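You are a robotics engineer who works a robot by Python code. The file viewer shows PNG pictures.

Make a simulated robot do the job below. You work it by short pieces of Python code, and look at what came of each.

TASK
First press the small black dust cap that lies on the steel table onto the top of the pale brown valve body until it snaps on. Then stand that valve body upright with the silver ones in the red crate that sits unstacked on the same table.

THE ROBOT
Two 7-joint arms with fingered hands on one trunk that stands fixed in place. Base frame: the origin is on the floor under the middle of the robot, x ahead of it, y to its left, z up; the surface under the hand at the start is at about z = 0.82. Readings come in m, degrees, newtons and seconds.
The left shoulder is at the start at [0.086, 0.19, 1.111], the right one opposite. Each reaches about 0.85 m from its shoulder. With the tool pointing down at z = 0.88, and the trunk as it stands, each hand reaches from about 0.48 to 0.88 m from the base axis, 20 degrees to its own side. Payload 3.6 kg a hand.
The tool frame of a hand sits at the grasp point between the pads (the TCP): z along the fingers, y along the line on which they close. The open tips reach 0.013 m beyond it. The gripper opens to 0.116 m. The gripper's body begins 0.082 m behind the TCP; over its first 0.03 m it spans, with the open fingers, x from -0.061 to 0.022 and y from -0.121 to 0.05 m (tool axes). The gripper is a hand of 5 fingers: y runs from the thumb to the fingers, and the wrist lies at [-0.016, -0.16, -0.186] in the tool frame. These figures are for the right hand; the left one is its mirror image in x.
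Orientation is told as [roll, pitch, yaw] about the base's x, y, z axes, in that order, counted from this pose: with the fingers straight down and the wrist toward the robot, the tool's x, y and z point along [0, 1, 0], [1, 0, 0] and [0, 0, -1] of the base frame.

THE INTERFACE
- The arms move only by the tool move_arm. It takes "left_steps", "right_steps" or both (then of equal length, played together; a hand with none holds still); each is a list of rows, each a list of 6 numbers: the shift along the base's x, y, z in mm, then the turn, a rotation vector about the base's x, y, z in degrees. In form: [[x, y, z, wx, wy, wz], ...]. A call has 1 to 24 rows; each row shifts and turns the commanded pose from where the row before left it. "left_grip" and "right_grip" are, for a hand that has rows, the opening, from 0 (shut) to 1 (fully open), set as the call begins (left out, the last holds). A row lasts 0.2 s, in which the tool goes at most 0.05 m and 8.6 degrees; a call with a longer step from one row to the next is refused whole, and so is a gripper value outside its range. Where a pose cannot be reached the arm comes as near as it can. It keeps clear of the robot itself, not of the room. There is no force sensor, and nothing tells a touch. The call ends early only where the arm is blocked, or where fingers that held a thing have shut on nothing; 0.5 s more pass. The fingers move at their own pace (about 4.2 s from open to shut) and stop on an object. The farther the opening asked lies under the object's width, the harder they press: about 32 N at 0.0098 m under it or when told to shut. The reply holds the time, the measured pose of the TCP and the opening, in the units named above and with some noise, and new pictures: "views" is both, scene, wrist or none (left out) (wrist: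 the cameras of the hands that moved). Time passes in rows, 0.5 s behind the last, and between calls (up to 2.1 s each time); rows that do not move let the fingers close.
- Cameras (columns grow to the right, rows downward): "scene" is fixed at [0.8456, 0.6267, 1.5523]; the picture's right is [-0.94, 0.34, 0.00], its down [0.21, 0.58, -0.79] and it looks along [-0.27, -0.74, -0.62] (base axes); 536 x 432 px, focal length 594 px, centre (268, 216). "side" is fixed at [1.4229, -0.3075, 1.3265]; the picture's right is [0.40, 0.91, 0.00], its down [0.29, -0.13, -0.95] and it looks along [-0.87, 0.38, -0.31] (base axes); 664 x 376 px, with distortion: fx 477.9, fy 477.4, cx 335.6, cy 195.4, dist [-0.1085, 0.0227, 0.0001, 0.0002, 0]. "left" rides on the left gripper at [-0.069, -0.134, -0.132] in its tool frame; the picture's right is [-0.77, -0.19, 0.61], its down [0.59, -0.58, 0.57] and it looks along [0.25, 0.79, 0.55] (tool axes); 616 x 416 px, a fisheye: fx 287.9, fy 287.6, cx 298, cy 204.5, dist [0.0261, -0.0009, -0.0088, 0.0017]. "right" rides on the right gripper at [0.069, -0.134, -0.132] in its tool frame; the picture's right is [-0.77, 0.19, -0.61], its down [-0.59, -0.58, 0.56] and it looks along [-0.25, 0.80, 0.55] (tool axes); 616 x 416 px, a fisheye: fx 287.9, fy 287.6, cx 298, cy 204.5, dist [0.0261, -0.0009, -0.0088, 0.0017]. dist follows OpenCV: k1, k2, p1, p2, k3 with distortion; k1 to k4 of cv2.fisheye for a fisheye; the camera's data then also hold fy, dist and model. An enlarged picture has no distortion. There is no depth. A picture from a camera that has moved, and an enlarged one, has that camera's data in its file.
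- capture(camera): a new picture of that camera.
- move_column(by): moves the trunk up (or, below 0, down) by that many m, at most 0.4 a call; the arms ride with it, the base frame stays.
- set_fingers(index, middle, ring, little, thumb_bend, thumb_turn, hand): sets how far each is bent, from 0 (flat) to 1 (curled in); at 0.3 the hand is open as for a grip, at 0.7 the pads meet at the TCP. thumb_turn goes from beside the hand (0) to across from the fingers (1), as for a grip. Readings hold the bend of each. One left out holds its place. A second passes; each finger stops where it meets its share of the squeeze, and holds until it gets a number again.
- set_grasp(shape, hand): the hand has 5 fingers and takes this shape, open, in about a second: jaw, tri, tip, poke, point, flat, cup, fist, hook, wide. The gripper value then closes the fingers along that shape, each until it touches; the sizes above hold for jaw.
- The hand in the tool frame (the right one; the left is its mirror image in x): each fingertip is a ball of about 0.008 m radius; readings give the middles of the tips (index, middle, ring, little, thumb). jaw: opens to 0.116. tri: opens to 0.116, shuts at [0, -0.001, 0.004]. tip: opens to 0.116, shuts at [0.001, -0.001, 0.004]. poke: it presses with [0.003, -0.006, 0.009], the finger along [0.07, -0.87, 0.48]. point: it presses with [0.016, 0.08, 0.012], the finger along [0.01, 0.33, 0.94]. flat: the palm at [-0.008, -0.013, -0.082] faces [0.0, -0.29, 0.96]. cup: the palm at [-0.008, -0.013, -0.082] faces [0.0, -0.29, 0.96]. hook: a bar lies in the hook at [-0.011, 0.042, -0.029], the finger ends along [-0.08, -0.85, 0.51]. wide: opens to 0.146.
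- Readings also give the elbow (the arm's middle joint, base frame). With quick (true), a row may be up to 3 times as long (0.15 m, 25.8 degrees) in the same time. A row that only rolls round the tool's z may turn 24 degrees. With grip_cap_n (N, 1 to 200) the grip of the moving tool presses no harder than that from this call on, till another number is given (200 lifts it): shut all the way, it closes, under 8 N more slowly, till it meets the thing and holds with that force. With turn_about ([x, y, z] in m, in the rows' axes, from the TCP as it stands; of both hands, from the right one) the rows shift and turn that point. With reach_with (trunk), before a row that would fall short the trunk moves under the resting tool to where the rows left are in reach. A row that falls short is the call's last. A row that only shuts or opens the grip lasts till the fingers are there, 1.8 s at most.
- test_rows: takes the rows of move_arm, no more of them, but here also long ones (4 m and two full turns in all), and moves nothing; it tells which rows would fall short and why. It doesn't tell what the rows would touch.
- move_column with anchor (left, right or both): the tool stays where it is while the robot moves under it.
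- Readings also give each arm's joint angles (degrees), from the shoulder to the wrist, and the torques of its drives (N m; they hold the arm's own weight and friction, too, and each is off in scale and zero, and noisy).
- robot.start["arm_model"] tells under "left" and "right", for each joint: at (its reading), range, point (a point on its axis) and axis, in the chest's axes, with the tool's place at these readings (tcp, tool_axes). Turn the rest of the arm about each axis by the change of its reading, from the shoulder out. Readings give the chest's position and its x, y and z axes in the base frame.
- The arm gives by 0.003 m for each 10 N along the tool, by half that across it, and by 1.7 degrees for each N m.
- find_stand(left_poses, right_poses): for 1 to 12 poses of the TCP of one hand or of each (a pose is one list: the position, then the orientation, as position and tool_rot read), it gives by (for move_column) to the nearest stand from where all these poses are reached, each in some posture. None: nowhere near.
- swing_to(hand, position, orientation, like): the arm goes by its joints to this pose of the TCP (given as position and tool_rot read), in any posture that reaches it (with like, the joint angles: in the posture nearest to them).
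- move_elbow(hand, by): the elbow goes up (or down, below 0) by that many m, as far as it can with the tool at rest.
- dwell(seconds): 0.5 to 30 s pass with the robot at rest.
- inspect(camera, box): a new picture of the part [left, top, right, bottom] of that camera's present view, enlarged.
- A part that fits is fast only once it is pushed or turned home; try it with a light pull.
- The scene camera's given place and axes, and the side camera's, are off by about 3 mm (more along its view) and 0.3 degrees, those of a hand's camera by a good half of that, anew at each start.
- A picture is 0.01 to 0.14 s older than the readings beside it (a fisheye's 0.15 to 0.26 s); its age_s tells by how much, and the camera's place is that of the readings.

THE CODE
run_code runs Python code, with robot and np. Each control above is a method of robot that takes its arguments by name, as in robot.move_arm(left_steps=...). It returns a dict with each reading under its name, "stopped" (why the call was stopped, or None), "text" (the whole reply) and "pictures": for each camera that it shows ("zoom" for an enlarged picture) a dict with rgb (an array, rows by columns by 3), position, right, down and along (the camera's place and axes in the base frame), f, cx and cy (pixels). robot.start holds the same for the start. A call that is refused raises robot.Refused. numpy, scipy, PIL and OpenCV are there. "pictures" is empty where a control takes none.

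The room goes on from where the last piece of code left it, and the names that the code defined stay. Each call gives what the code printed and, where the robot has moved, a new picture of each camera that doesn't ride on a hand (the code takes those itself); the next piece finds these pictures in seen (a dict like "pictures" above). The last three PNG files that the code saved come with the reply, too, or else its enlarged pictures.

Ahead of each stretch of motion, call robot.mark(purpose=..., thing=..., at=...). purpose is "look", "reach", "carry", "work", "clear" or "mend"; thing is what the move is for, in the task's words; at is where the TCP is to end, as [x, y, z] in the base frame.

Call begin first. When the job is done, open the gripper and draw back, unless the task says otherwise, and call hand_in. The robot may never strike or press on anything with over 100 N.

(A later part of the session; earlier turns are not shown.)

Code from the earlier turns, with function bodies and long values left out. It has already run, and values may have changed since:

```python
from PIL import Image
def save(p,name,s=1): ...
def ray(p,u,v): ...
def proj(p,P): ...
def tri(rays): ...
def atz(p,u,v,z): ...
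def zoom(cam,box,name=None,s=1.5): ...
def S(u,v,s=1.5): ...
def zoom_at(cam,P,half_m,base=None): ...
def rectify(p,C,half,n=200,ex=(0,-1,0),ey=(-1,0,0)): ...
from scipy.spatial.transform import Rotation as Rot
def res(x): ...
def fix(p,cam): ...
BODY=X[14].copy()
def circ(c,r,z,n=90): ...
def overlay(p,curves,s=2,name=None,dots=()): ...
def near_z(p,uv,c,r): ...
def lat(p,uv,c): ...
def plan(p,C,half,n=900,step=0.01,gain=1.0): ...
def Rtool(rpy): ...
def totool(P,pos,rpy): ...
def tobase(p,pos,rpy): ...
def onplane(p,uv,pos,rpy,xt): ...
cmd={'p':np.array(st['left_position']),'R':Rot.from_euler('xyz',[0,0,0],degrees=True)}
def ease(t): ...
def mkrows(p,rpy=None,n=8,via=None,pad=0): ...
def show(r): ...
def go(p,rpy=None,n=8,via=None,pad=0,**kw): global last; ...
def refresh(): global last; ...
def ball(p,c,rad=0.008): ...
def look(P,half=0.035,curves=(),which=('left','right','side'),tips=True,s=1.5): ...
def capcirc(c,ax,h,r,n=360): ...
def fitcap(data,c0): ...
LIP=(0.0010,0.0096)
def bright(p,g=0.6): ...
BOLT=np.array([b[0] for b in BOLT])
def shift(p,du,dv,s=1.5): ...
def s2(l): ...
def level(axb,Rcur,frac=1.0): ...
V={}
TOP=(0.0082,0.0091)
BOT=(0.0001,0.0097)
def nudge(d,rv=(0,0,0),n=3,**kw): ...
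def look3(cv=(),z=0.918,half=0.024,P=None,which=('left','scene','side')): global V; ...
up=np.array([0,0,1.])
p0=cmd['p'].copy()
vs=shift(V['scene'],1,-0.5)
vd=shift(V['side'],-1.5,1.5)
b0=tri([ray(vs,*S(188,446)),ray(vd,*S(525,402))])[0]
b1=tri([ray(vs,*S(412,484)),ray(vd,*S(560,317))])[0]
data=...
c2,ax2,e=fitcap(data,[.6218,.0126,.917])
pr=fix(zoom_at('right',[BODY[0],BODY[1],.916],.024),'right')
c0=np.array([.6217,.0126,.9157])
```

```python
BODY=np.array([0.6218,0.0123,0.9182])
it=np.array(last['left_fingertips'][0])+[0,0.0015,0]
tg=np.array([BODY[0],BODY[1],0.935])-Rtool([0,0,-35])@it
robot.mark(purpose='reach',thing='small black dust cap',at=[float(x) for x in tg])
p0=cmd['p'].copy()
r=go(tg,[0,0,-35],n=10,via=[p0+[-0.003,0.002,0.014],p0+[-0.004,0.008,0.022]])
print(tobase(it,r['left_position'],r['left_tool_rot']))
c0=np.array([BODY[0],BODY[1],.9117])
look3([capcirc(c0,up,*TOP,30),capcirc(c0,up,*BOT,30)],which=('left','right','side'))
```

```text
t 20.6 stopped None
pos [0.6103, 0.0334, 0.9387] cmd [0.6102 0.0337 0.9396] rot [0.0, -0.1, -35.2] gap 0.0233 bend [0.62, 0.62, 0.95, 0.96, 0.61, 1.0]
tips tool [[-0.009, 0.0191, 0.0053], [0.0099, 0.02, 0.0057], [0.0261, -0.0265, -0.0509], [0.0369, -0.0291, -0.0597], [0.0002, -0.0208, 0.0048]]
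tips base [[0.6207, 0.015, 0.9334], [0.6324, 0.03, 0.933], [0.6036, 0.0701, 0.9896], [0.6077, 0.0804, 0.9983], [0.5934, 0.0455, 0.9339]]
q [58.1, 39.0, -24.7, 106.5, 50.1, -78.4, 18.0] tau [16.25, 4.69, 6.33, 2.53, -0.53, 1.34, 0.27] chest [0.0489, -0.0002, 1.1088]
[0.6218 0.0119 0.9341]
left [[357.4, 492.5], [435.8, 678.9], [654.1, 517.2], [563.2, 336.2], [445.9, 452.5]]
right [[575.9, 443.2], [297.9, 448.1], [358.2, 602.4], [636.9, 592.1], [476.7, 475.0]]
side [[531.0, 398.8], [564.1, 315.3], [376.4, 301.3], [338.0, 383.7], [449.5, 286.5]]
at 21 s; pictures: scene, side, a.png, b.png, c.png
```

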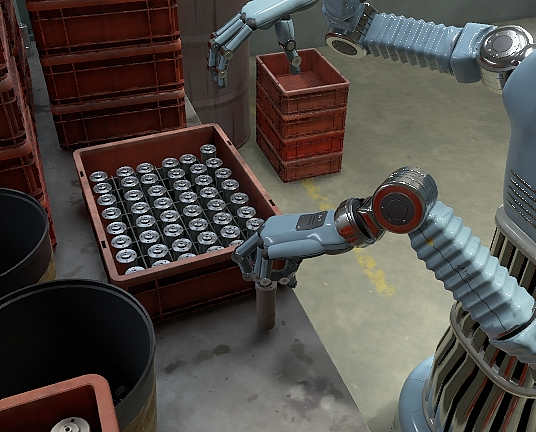

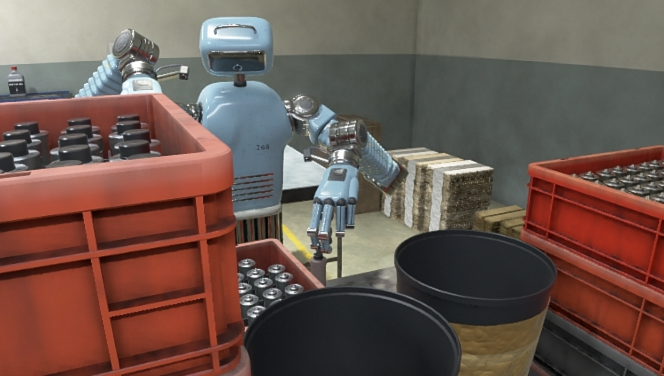

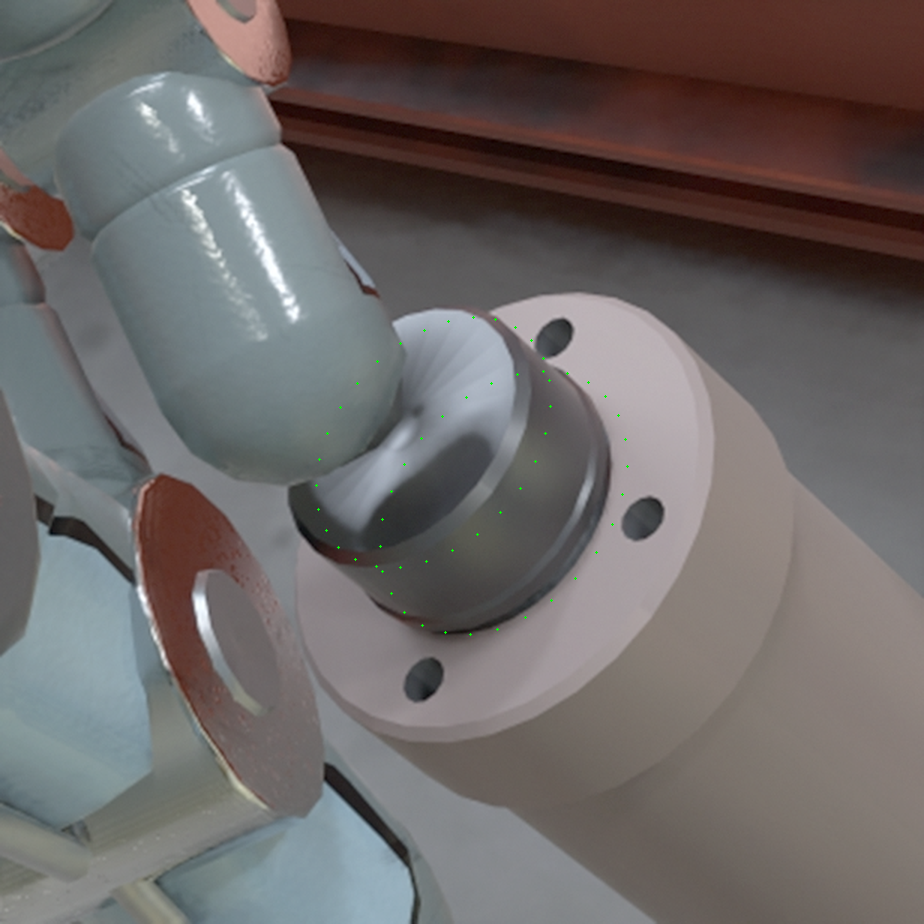

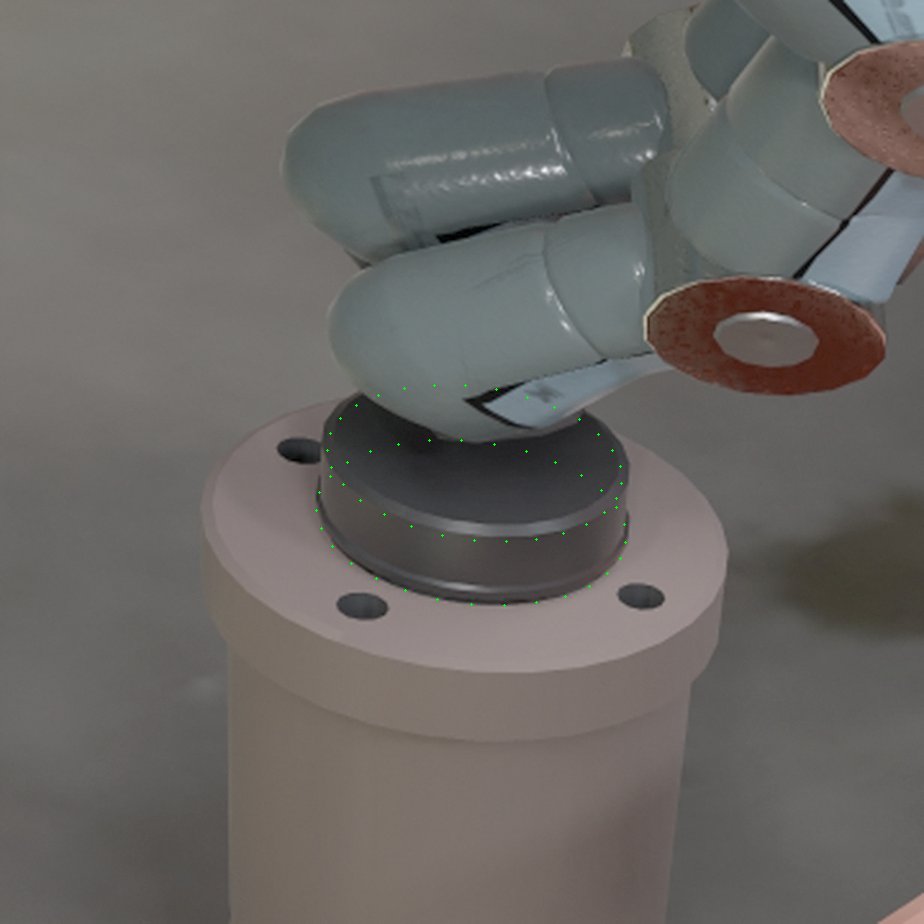

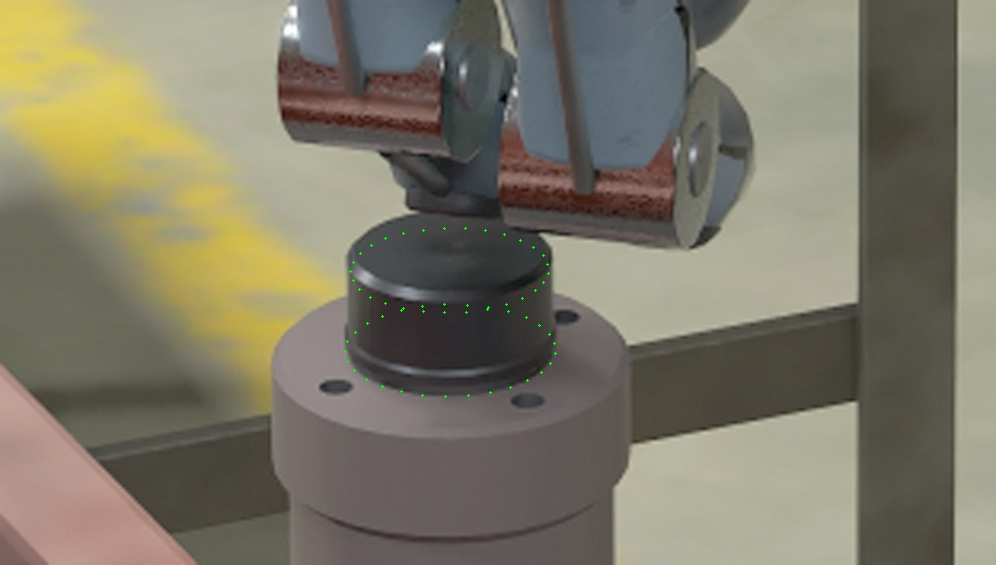

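```python
AM=robot.start['arm_model']['left']
def jac(r):
    q=np.array(r['left_joint angles'])-AM['at']; Rr=np.eye(3); t=np.zeros(3); ps=[];axs=[]
    for i in range(7):
        p=Rr@AM['point'][i]+t; a=Rr@AM['axis'][i]; ps.append(p);axs.append(a)
        Q=Rot.from_rotvec(a*np.radians(q[i])).as_matrix(); Rr=Q@Rr; t=Q@(t-p)+p
    tcp=Rr@AM['tcp']+t; C=np.array(r['chest axes']).T
    return np.array([C@np.cross(a,tcp-p) for a,p in zip(axs,ps)]),C@tcp+r['chest position']
def force(r,r0):
    J,_=jac(r); return np.linalg.lstsq(J,np.array(r['left_joint torques'])-r0['left_joint torques'],rcond=None)[0]
free=last; V0=V
robot.mark(purpose='work',thing='small black dust cap',at=[0.6106,0.0331,0.929])
r=go(cmd['p']+np.array([0.4,-0.6,-10.5])/1000,n=6,pad=1)
print('force by arm',force(r,free))
look3([capcirc(c0,up,*TOP,30),capcirc(c0,up,*BOT,30)],which=('left','right','side'))
```

```text
t 22.4 stopped None
pos [0.6107, 0.0341, 0.9328] cmd [0.6106 0.0331 0.9291] rot [0.0, -0.5, -35.1] gap 0.0235 bend [0.63, 0.62, 0.95, 0.96, 0.61, 1.0]
tips tool [[-0.0096, 0.019, 0.004], [0.0099, 0.02, 0.0057], [0.0261, -0.0265, -0.0509], [0.0369, -0.0291, -0.0597], [0.0002, -0.0208, 0.0048]]
tips base [[0.6208, 0.0153, 0.929], [0.6328, 0.0307, 0.9273], [0.6037, 0.0709, 0.9835], [0.6077, 0.0813, 0.9922], [0.5938, 0.0462, 0.9278]]
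q [57.0, 38.8, -24.8, 106.8, 49.2, -77.2, 17.9] tau [10.92, 5.17, 3.26, 1.47, -0.07, -0.04, 0.1] chest [0.048, 0.0001, 1.108]
force by arm [-3.5391  2.2931 -7.7693]
left [[363.5, 493.9], [437.0, 682.2], [659.5, 517.4], [573.0, 334.9], [449.2, 451.0]]
right [[577.3, 443.2], [301.1, 447.9], [361.2, 601.7], [638.2, 591.5], [479.2, 474.8]]
side [[531.0, 398.8], [564.1, 315.3], [376.4, 301.3], [338.0, 383.7], [449.5, 286.5]]
at 22 s; pictures: scene, side, a.png, b.png, c.png
```

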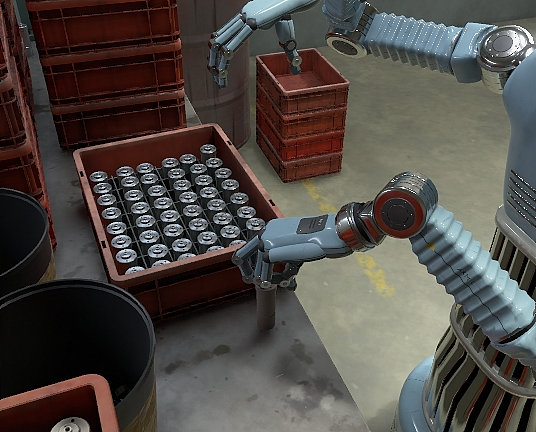

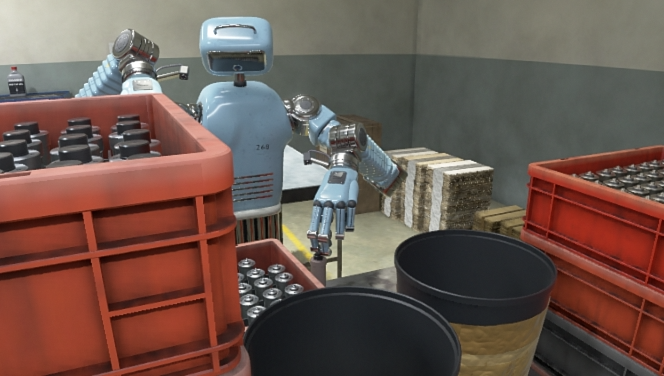

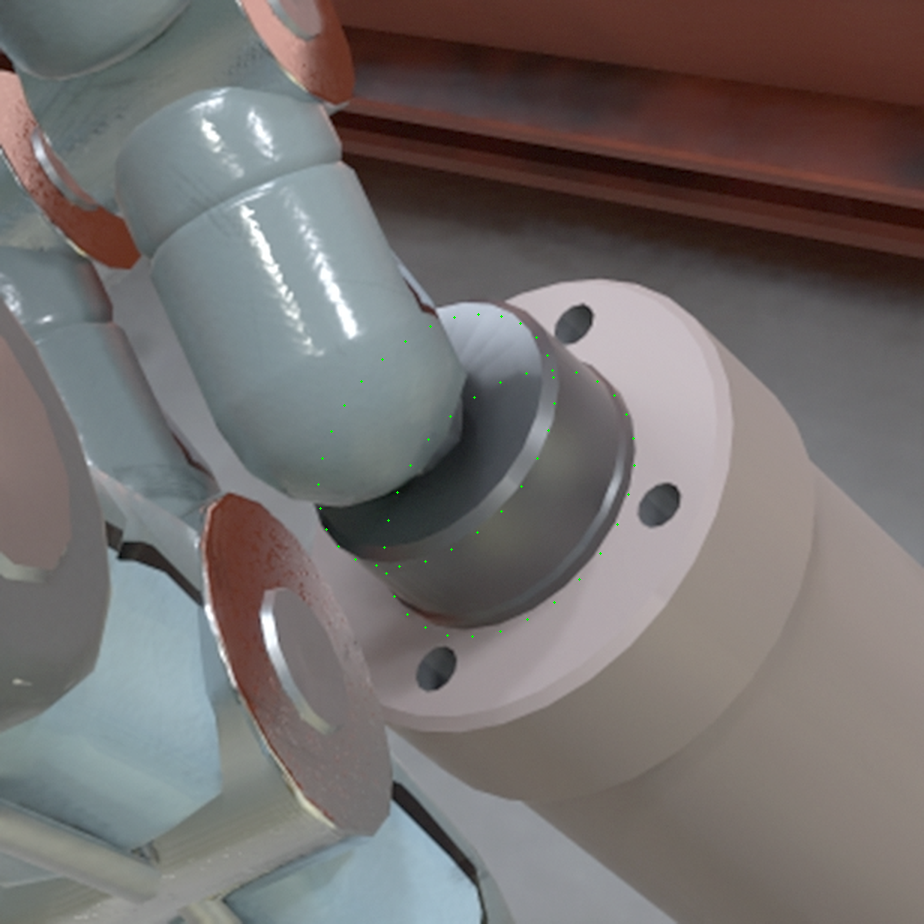

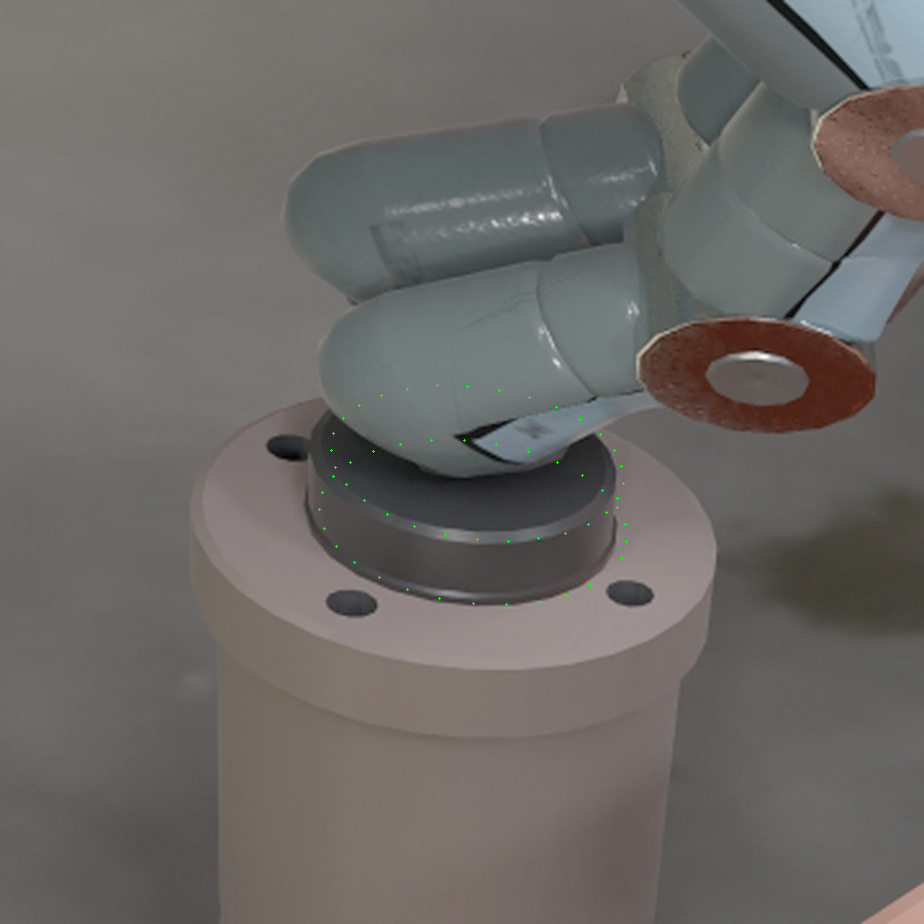

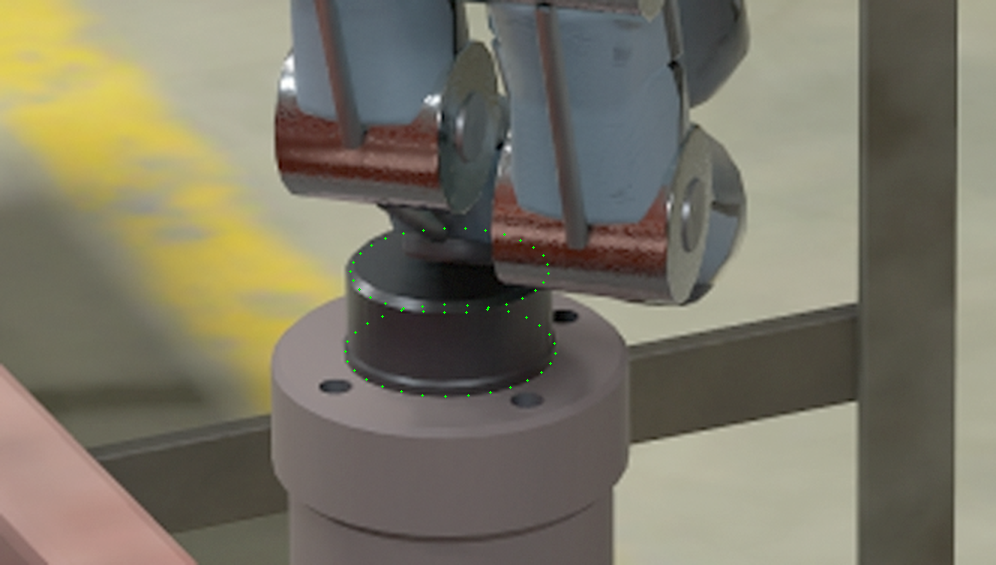

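```python
r=go(cmd['p']+np.array([0,-0.5,-3.5])/1000,n=2)
print('force by arm',force(r,free))
pp=fix(zoom_at('side',[BODY[0],BODY[1],.918],.024),'side')
Rg=Rtool([0,0,-35])
tg=np.array([BODY[0],BODY[1],0.9265])-Rg@np.array([0,0.0005,0])
robot.mark(purpose='reach',thing='small black dust cap',at=[float(x) for x in tg])
p0=cmd['p'].copy()
rows,_,_=mkrows(tg,None,10,via=[p0+[0,0,0.018],tg+[0.002,-0.003,0.020],tg+[0,0,0.012]])
print(p0+np.cumsum(np.array(rows)[:,:3],0)/1000)
r=go(tg,n=10,via=[p0+[0,0,0.018],tg+[0.002,-0.003,0.020],tg+[0,0,0.012]],left_grip=0.2)
print('force by arm',force(r,free))
look3([capcirc(c0,up,*TOP,30),capcirc(c0,up,*BOT,30)],which=('left','right','scene'))
```

```text
t 23.3 stopped None
pos [0.61, 0.0325, 0.9331] cmd [0.6106 0.0326 0.9256] rot [-0.1, -1.0, -35.1] gap 0.0228 bend [0.63, 0.62, 0.95, 0.96, 0.61, 1.0]
tips tool [[-0.0093, 0.0175, 0.0031], [0.0099, 0.02, 0.0057], [0.0261, -0.0265, -0.0509], [0.0369, -0.0291, -0.0597], [0.0002, -0.0208, 0.0048]]
tips base [[0.619, 0.0148, 0.9303], [0.6321, 0.029, 0.9277], [0.6027, 0.0697, 0.9835], [0.6066, 0.0801, 0.9922], [0.5932, 0.0446, 0.9279]]
q [56.8, 38.8, -24.8, 106.8, 49.1, -76.8, 17.8] tau [8.17, 4.81, 1.28, 0.76, 0.1, -0.84, 0.07] chest [0.0476, 0.0002, 1.108]
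force by arm [ -4.3156   2.107  -12.6928]
[[0.6107 0.0325 0.9275]
 [0.6113 0.0313 0.9321]
 [0.6132 0.028  0.9371]
 [0.616  0.0229 0.9405]
 [0.6188 0.0177 0.9412]
 [0.6206 0.0142 0.9393]
 [0.6214 0.0127 0.9355]
 [0.6214 0.0125 0.9312]
 [0.6214 0.0126 0.9278]
 [0.6214 0.0126 0.9265]]
t 25.7 stopped None
pos [0.6224, 0.0141, 0.9258] cmd [0.6214 0.0126 0.9265] rot [0.1, 0.0, -35.1] gap 0.0235 bend [0.62, 0.62, 0.95, 0.96, 0.61, 1.0]
tips tool [[-0.0097, 0.0195, 0.0044], [0.0099, 0.02, 0.0057], [0.0261, -0.0265, -0.0509], [0.0369, -0.0291, -0.0597], [0.0002, -0.0208, 0.0048]]
tips base [[0.6328, -0.005, 0.9214], [0.6445, 0.0107, 0.9201], [0.6157, 0.0506, 0.9767], [0.6197, 0.0609, 0.9856], [0.6055, 0.0262, 0.921]]
q [59.3, 35.9, -27.2, 102.9, 47.2, -76.5, 18.0] tau [16.11, 4.45, 6.58, 2.8, -0.5, 1.41, 0.3] chest [0.0471, -0.0011, 1.1088]
force by arm [-0.5928 -0.0721  0.2923]
left [[363.8, 476.7], [438.9, 700.4], [678.9, 526.0], [588.4, 308.7], [452.0, 446.7]]
right [[573.0, 448.5], [294.5, 454.2], [355.6, 608.9], [634.8, 597.6], [473.9, 480.9]]
scene [[190.3, 450.3], [415.7, 487.0], [466.1, 329.7], [245.2, 292.2], [327.3, 327.4]]
at 26 s; pictures: scene, side, a.png, b.png, c.png
```

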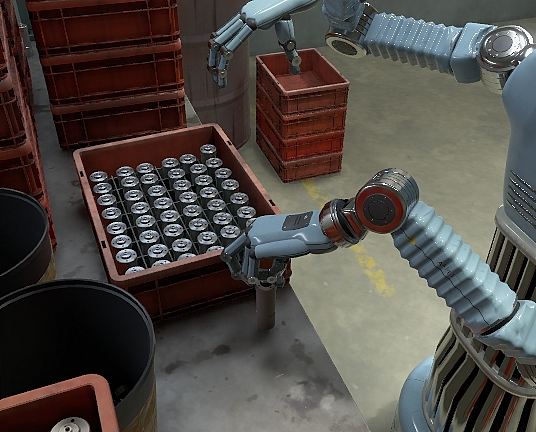

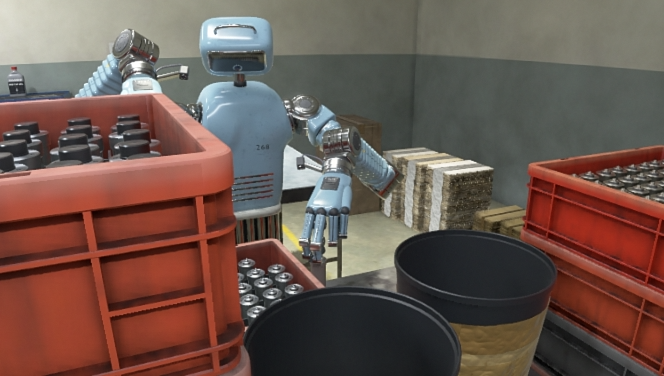

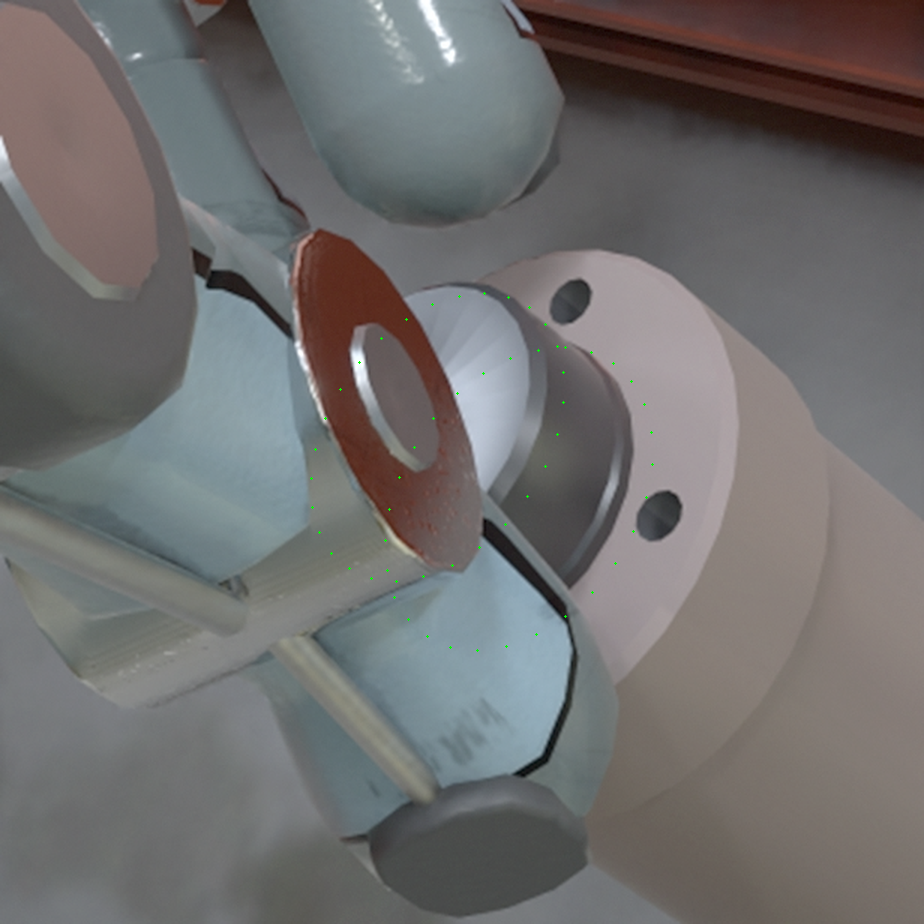

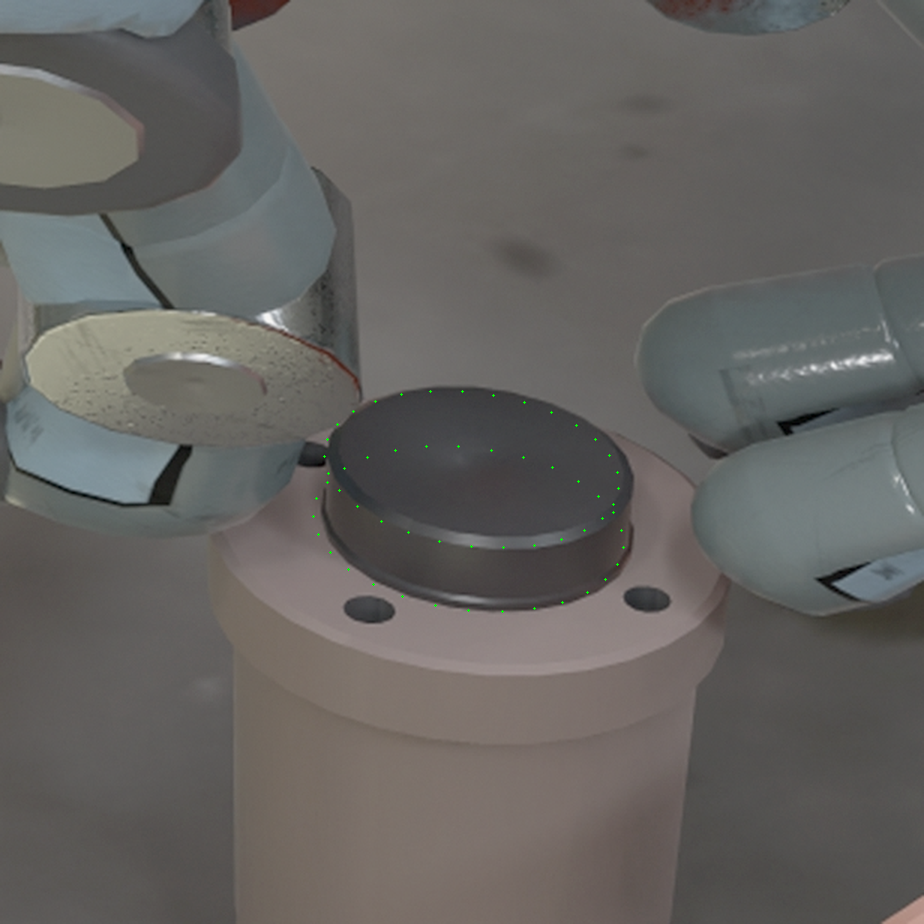

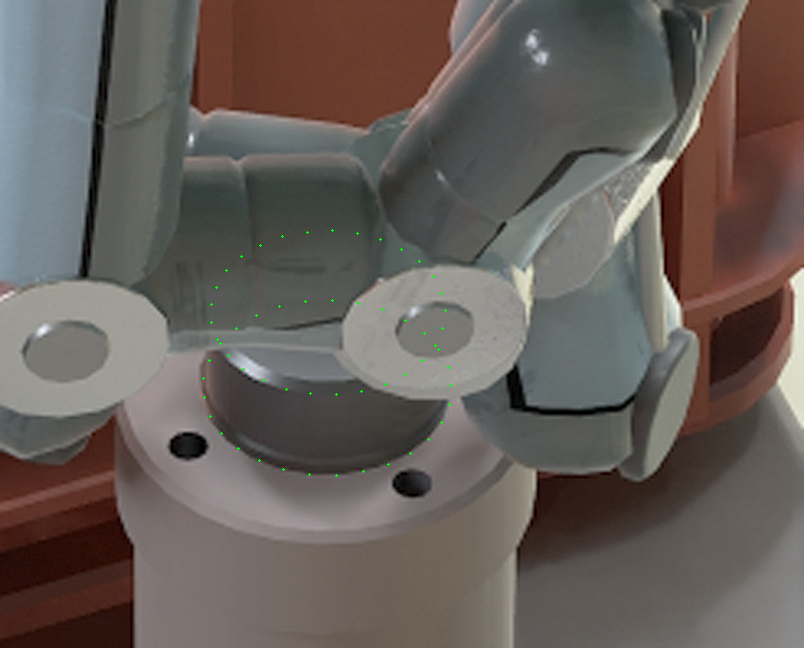

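```python
robot.mark(purpose='work',thing='small black dust cap',at=[0.6214,0.0126,0.930])
r=go(cmd['p']+np.array([-0.6,-1.0,0])/1000,n=1,pad=3,left_grip=0.0,grip_cap_n=10)
look3([],which=('left','right','scene'),half=0.03)
```

```text
t 27.7 stopped None
pos [0.6206, 0.012, 0.9279] cmd [0.6208 0.0116 0.9265] rot [0.2, -0.1, -35.1] gap 0.0084 bend [0.69, 0.66, 1.0, 1.0, 0.65, 1.0]
tips tool [[-0.0102, 0.0091, 0.0051], [0.0089, 0.0139, 0.0052], [0.0266, -0.0257, -0.063], [0.0381, -0.0275, -0.0717], [-0.0007, -0.0174, 0.0048]]
tips base [[0.6222, -0.0016, 0.9228], [0.6371, 0.0113, 0.9228], [0.6147, 0.0484, 0.9909], [0.6198, 0.0589, 0.9997], [0.606, 0.0214, 0.9231]]
q [59.2, 35.9, -27.2, 103.5, 47.0, -76.7, 18.4] tau [15.23, 5.42, 5.84, 2.95, -0.21, 0.76, 0.31] chest [0.0472, -0.0013, 1.1088]
left [[377.2, 466.0], [439.8, 657.2], [645.5, 507.4], [569.9, 321.6], [451.4, 439.4]]
right [[586.6, 456.4], [333.6, 461.5], [389.2, 602.0], [642.8, 591.8], [496.5, 485.7]]
scene [[227.5, 436.4], [413.3, 466.6], [455.0, 336.9], [272.7, 306.0], [340.5, 334.9]]
at 28 s; pictures: scene, side, a.png, b.png, c.png
```

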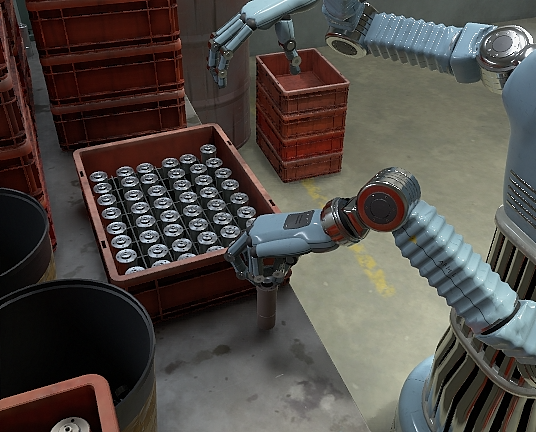

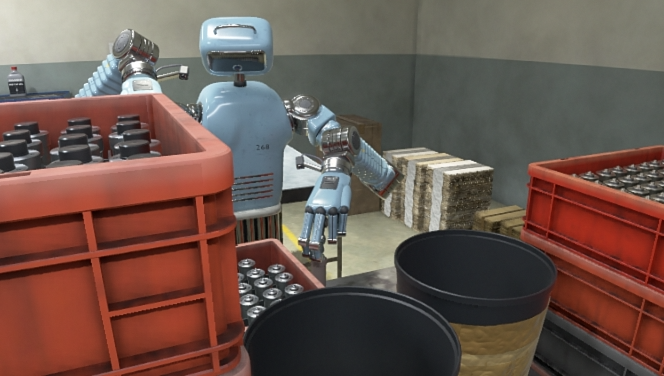

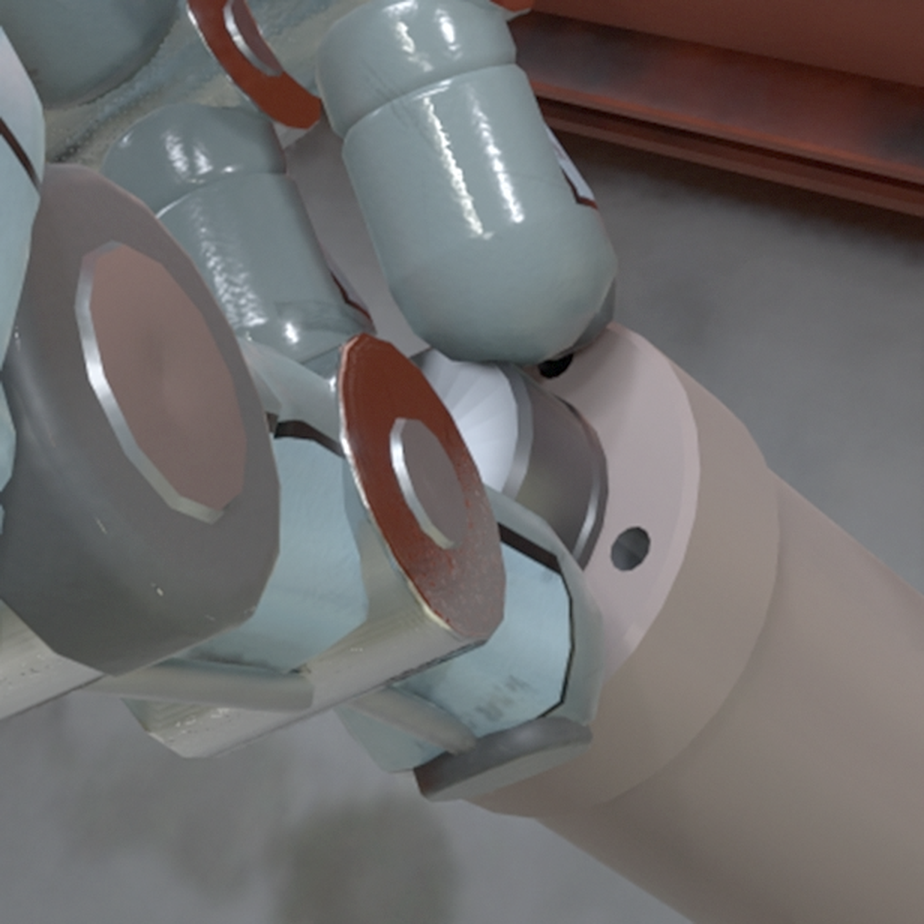

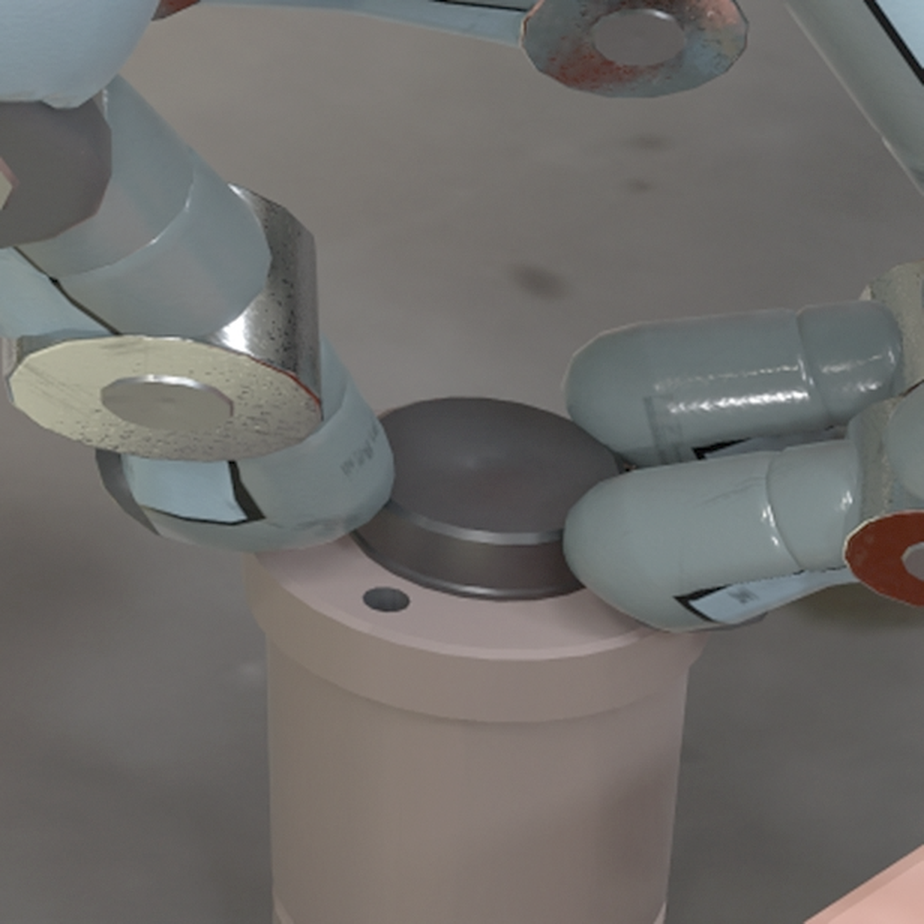

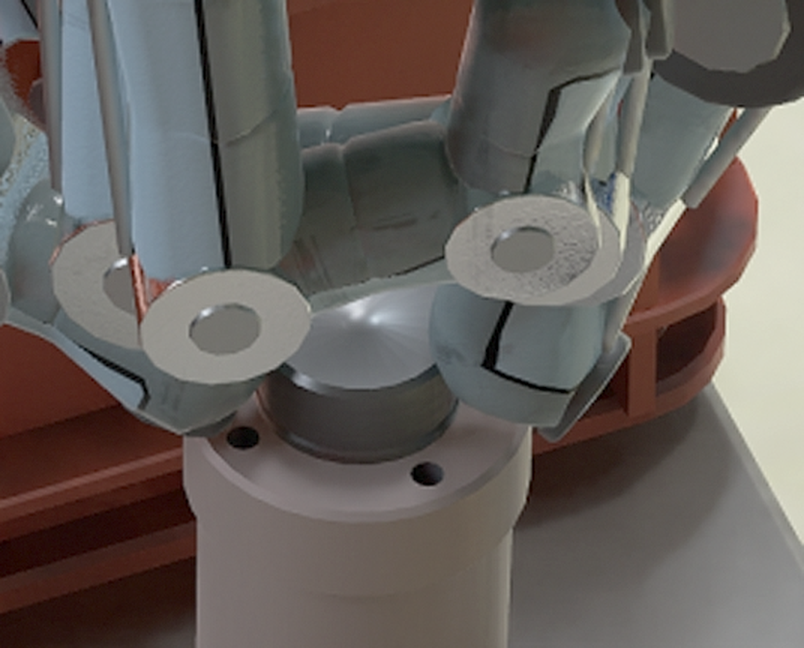

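```python
Vb=V; before=last
bs0=fix(zoom_at('scene',[BODY[0],BODY[1],.87],.06),'scene'); bd0=fix(zoom_at('side',[BODY[0],BODY[1],.91],.024),'side')
r=go(cmd['p']+np.array([0,0,5.0])/1000,n=3,pad=1)
print(force(r,free))
look3([],which=('left','right'),half=0.03)
bs1=fix(zoom_at('scene',[BODY[0],BODY[1],.87],.06),'scene'); bd1=fix(zoom_at('side',[BODY[0],BODY[1],.91],.024),'side')
a=np.hstack([bright(bs0)['rgb'],bright(bs1)['rgb']]); b=np.hstack([bright(bd0)['rgb'][:,64:600],bright(bd1)['rgb'][:,64:600]])
Image.fromarray(np.vstack([a,b])).save('c.png')
```

```text
t 28.9 stopped None
pos [0.6204, 0.0125, 0.9324] cmd [0.6208 0.0116 0.9315] rot [0.1, 0.0, -35.1] gap 0.0065 bend [0.7, 0.7, 1.0, 1.0, 0.66, 1.0]
tips tool [[-0.0089, 0.0068, 0.0047], [0.0098, 0.009, 0.0041], [0.0254, -0.0248, -0.0652], [0.038, -0.0262, -0.0721], [-0.0002, -0.0119, 0.002]]
tips base [[0.6209, 0.0013, 0.9277], [0.6334, 0.0153, 0.9283], [0.6146, 0.0474, 0.9976], [0.6207, 0.0586, 1.0046], [0.6106, 0.0192, 0.9304]]
q [59.8, 35.9, -27.0, 103.4, 47.5, -77.4, 18.5] tau [15.9, 5.27, 6.47, 3.2, -0.44, 1.25, 0.26] chest [0.0471, -0.0011, 1.1088]
[-3.0185  1.9347  1.1083]
left [[374.3, 465.5], [439.6, 660.8], [646.0, 511.8], [567.8, 321.7], [450.7, 442.4]]
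right [[586.0, 456.6], [333.0, 461.8], [388.5, 602.3], [642.2, 592.1], [495.9, 486.0]]
at 29 s; pictures: scene, side, a.png, b.png, c.png
```

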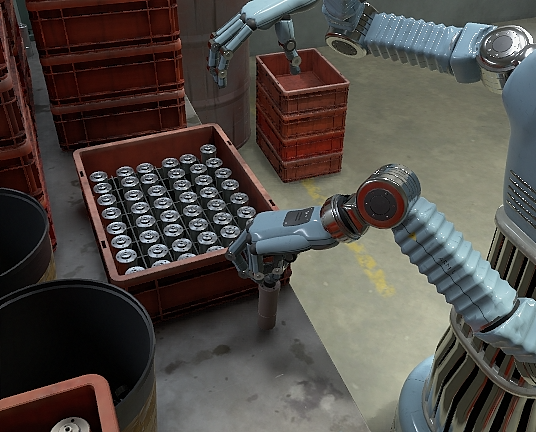

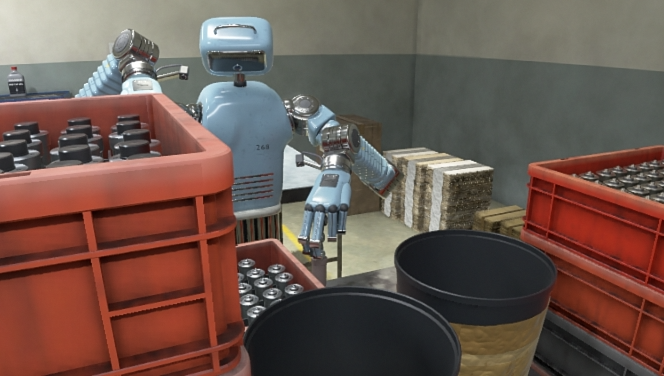

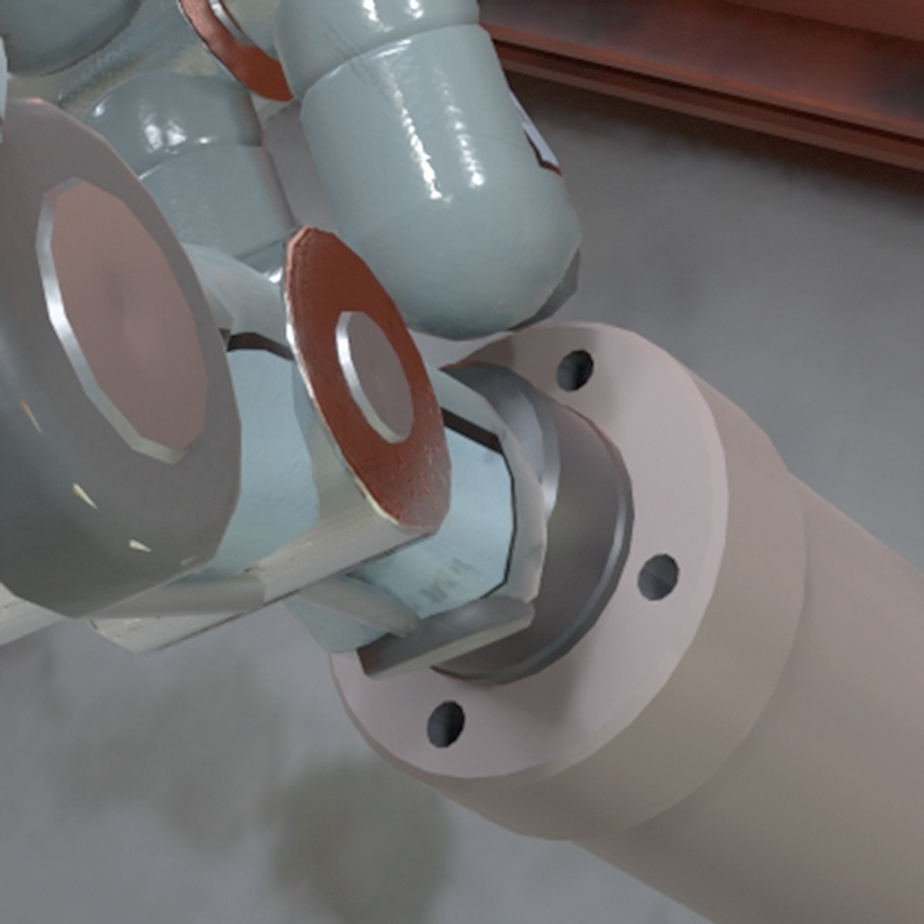

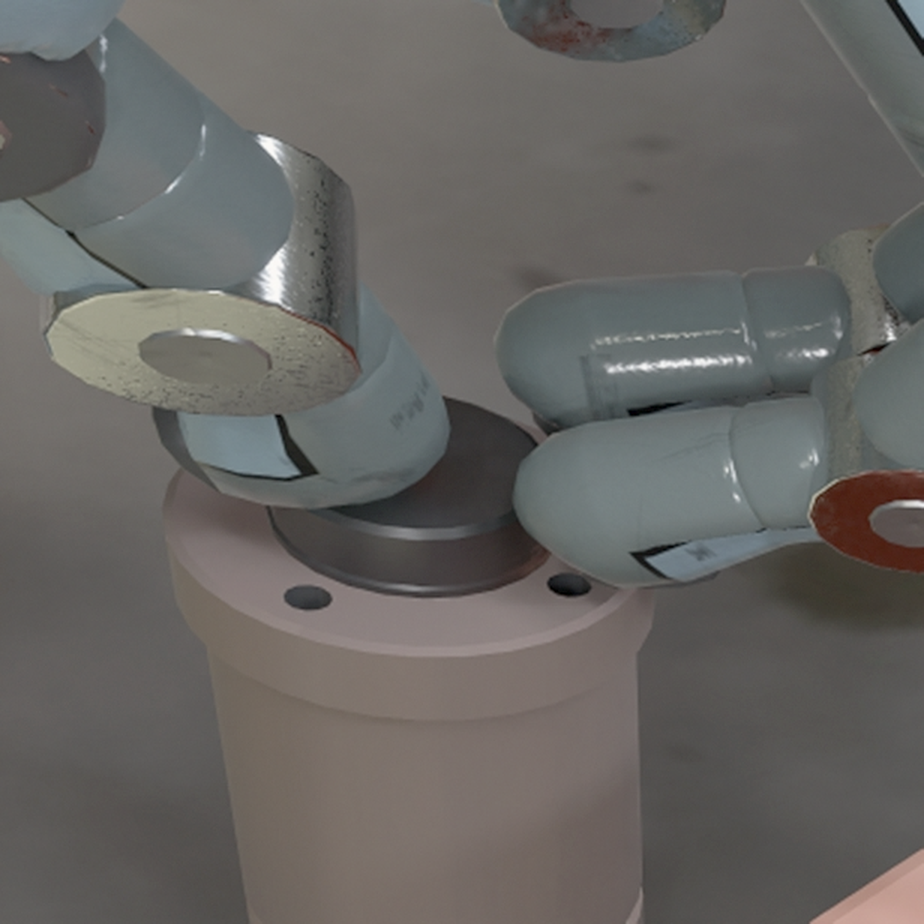

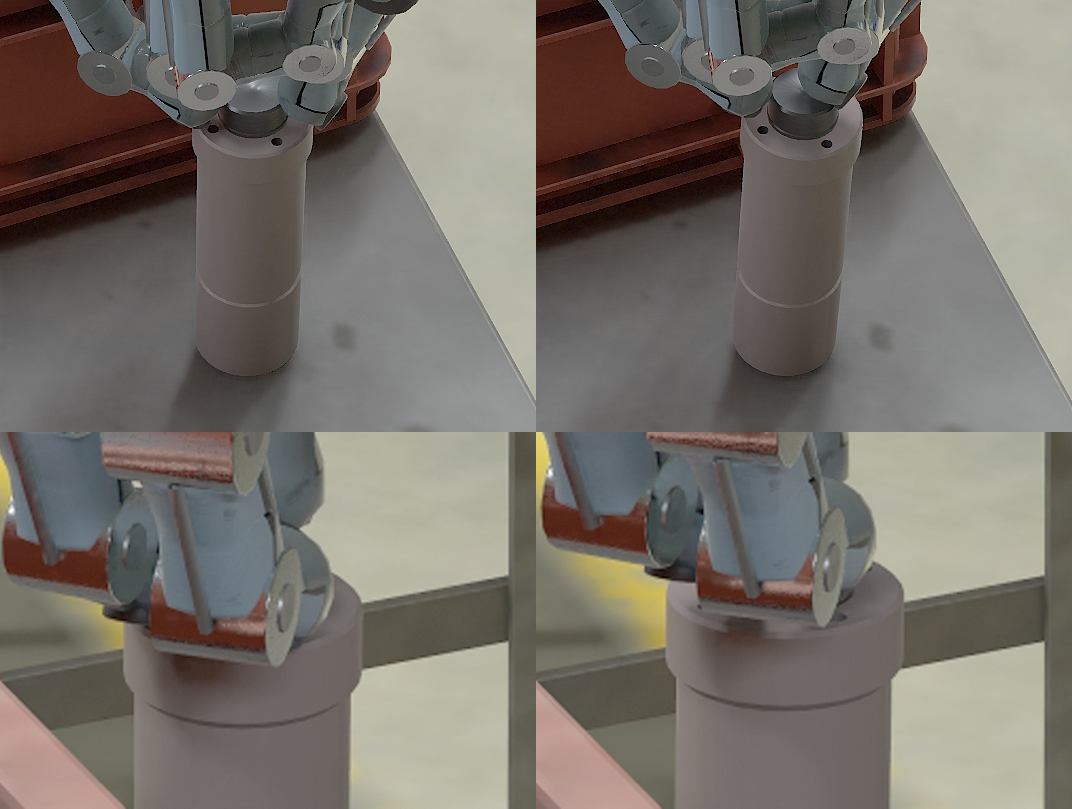

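```python
for k,(a,b) in {2:((658,577),(308,597)),3:((575,370),(569,585))}.items():
    P,e=tri([ray(V['left'],*S(*a)),ray(V['right'],*S(*b))]); print(P-BOLT[k],e)
pos=np.array(free['left_position']); rp=free['left_tool_rot']
print('thumb IP',onplane(V0['left'],S(238,642),pos,rp,-0.010))
print('index DIP',onplane(V0['right'],S(766,338),pos,rp,-0.020))
pos=np.array(before['left_position']); rp=before['left_tool_rot']
P,e=tri([ray(Vb['left'],*S(425,482)),ray(Vb['right'],*S(167,402))]); print('thumb IP loaded',totool(P,pos,rp),e,before['left_fingertips'][4])
pos=np.array(last['left_position']); rp=last['left_tool_rot']
P,e=tri([ray(V['left'],*S(375,376)),ray(V['right'],*S(205,357))]); print('thumb IP now',totool(P,pos,rp),e,last['left_fingertips'][4])
hr=fix(zoom_at('right',[.615,.015,.965],.07),'right'); overlay(bright(hr,.7),[],1.5,'a.png')
hs=fix(zoom_at('scene',[.615,.015,.965],.08),'scene'); overlay(bright(hs,.7),[],2,'b.png')
hd=fix(zoom_at('side',[.615,.015,.965],.06),'side'); overlay(bright(hd,.7),[],1.5,'c.png')
```

```text
[-0.0039  0.0035  0.0003] [0.0, 0.0]
[-0.0042  0.0032  0.0012] [0.1, 0.1]
thumb IP [-0.01   -0.0167 -0.0149]
index DIP [-0.02    0.0371 -0.0087]
thumb IP loaded [-0.0074 -0.0216 -0.0115] [0.3, 0.3] [-0.0007, -0.0174, 0.0048]
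thumb IP now [-0.0106 -0.0192 -0.0158] [0.0, 0.0] [-0.0002, -0.0119, 0.002]
at 29 s; pictures: a.png, b.png, c.png
```

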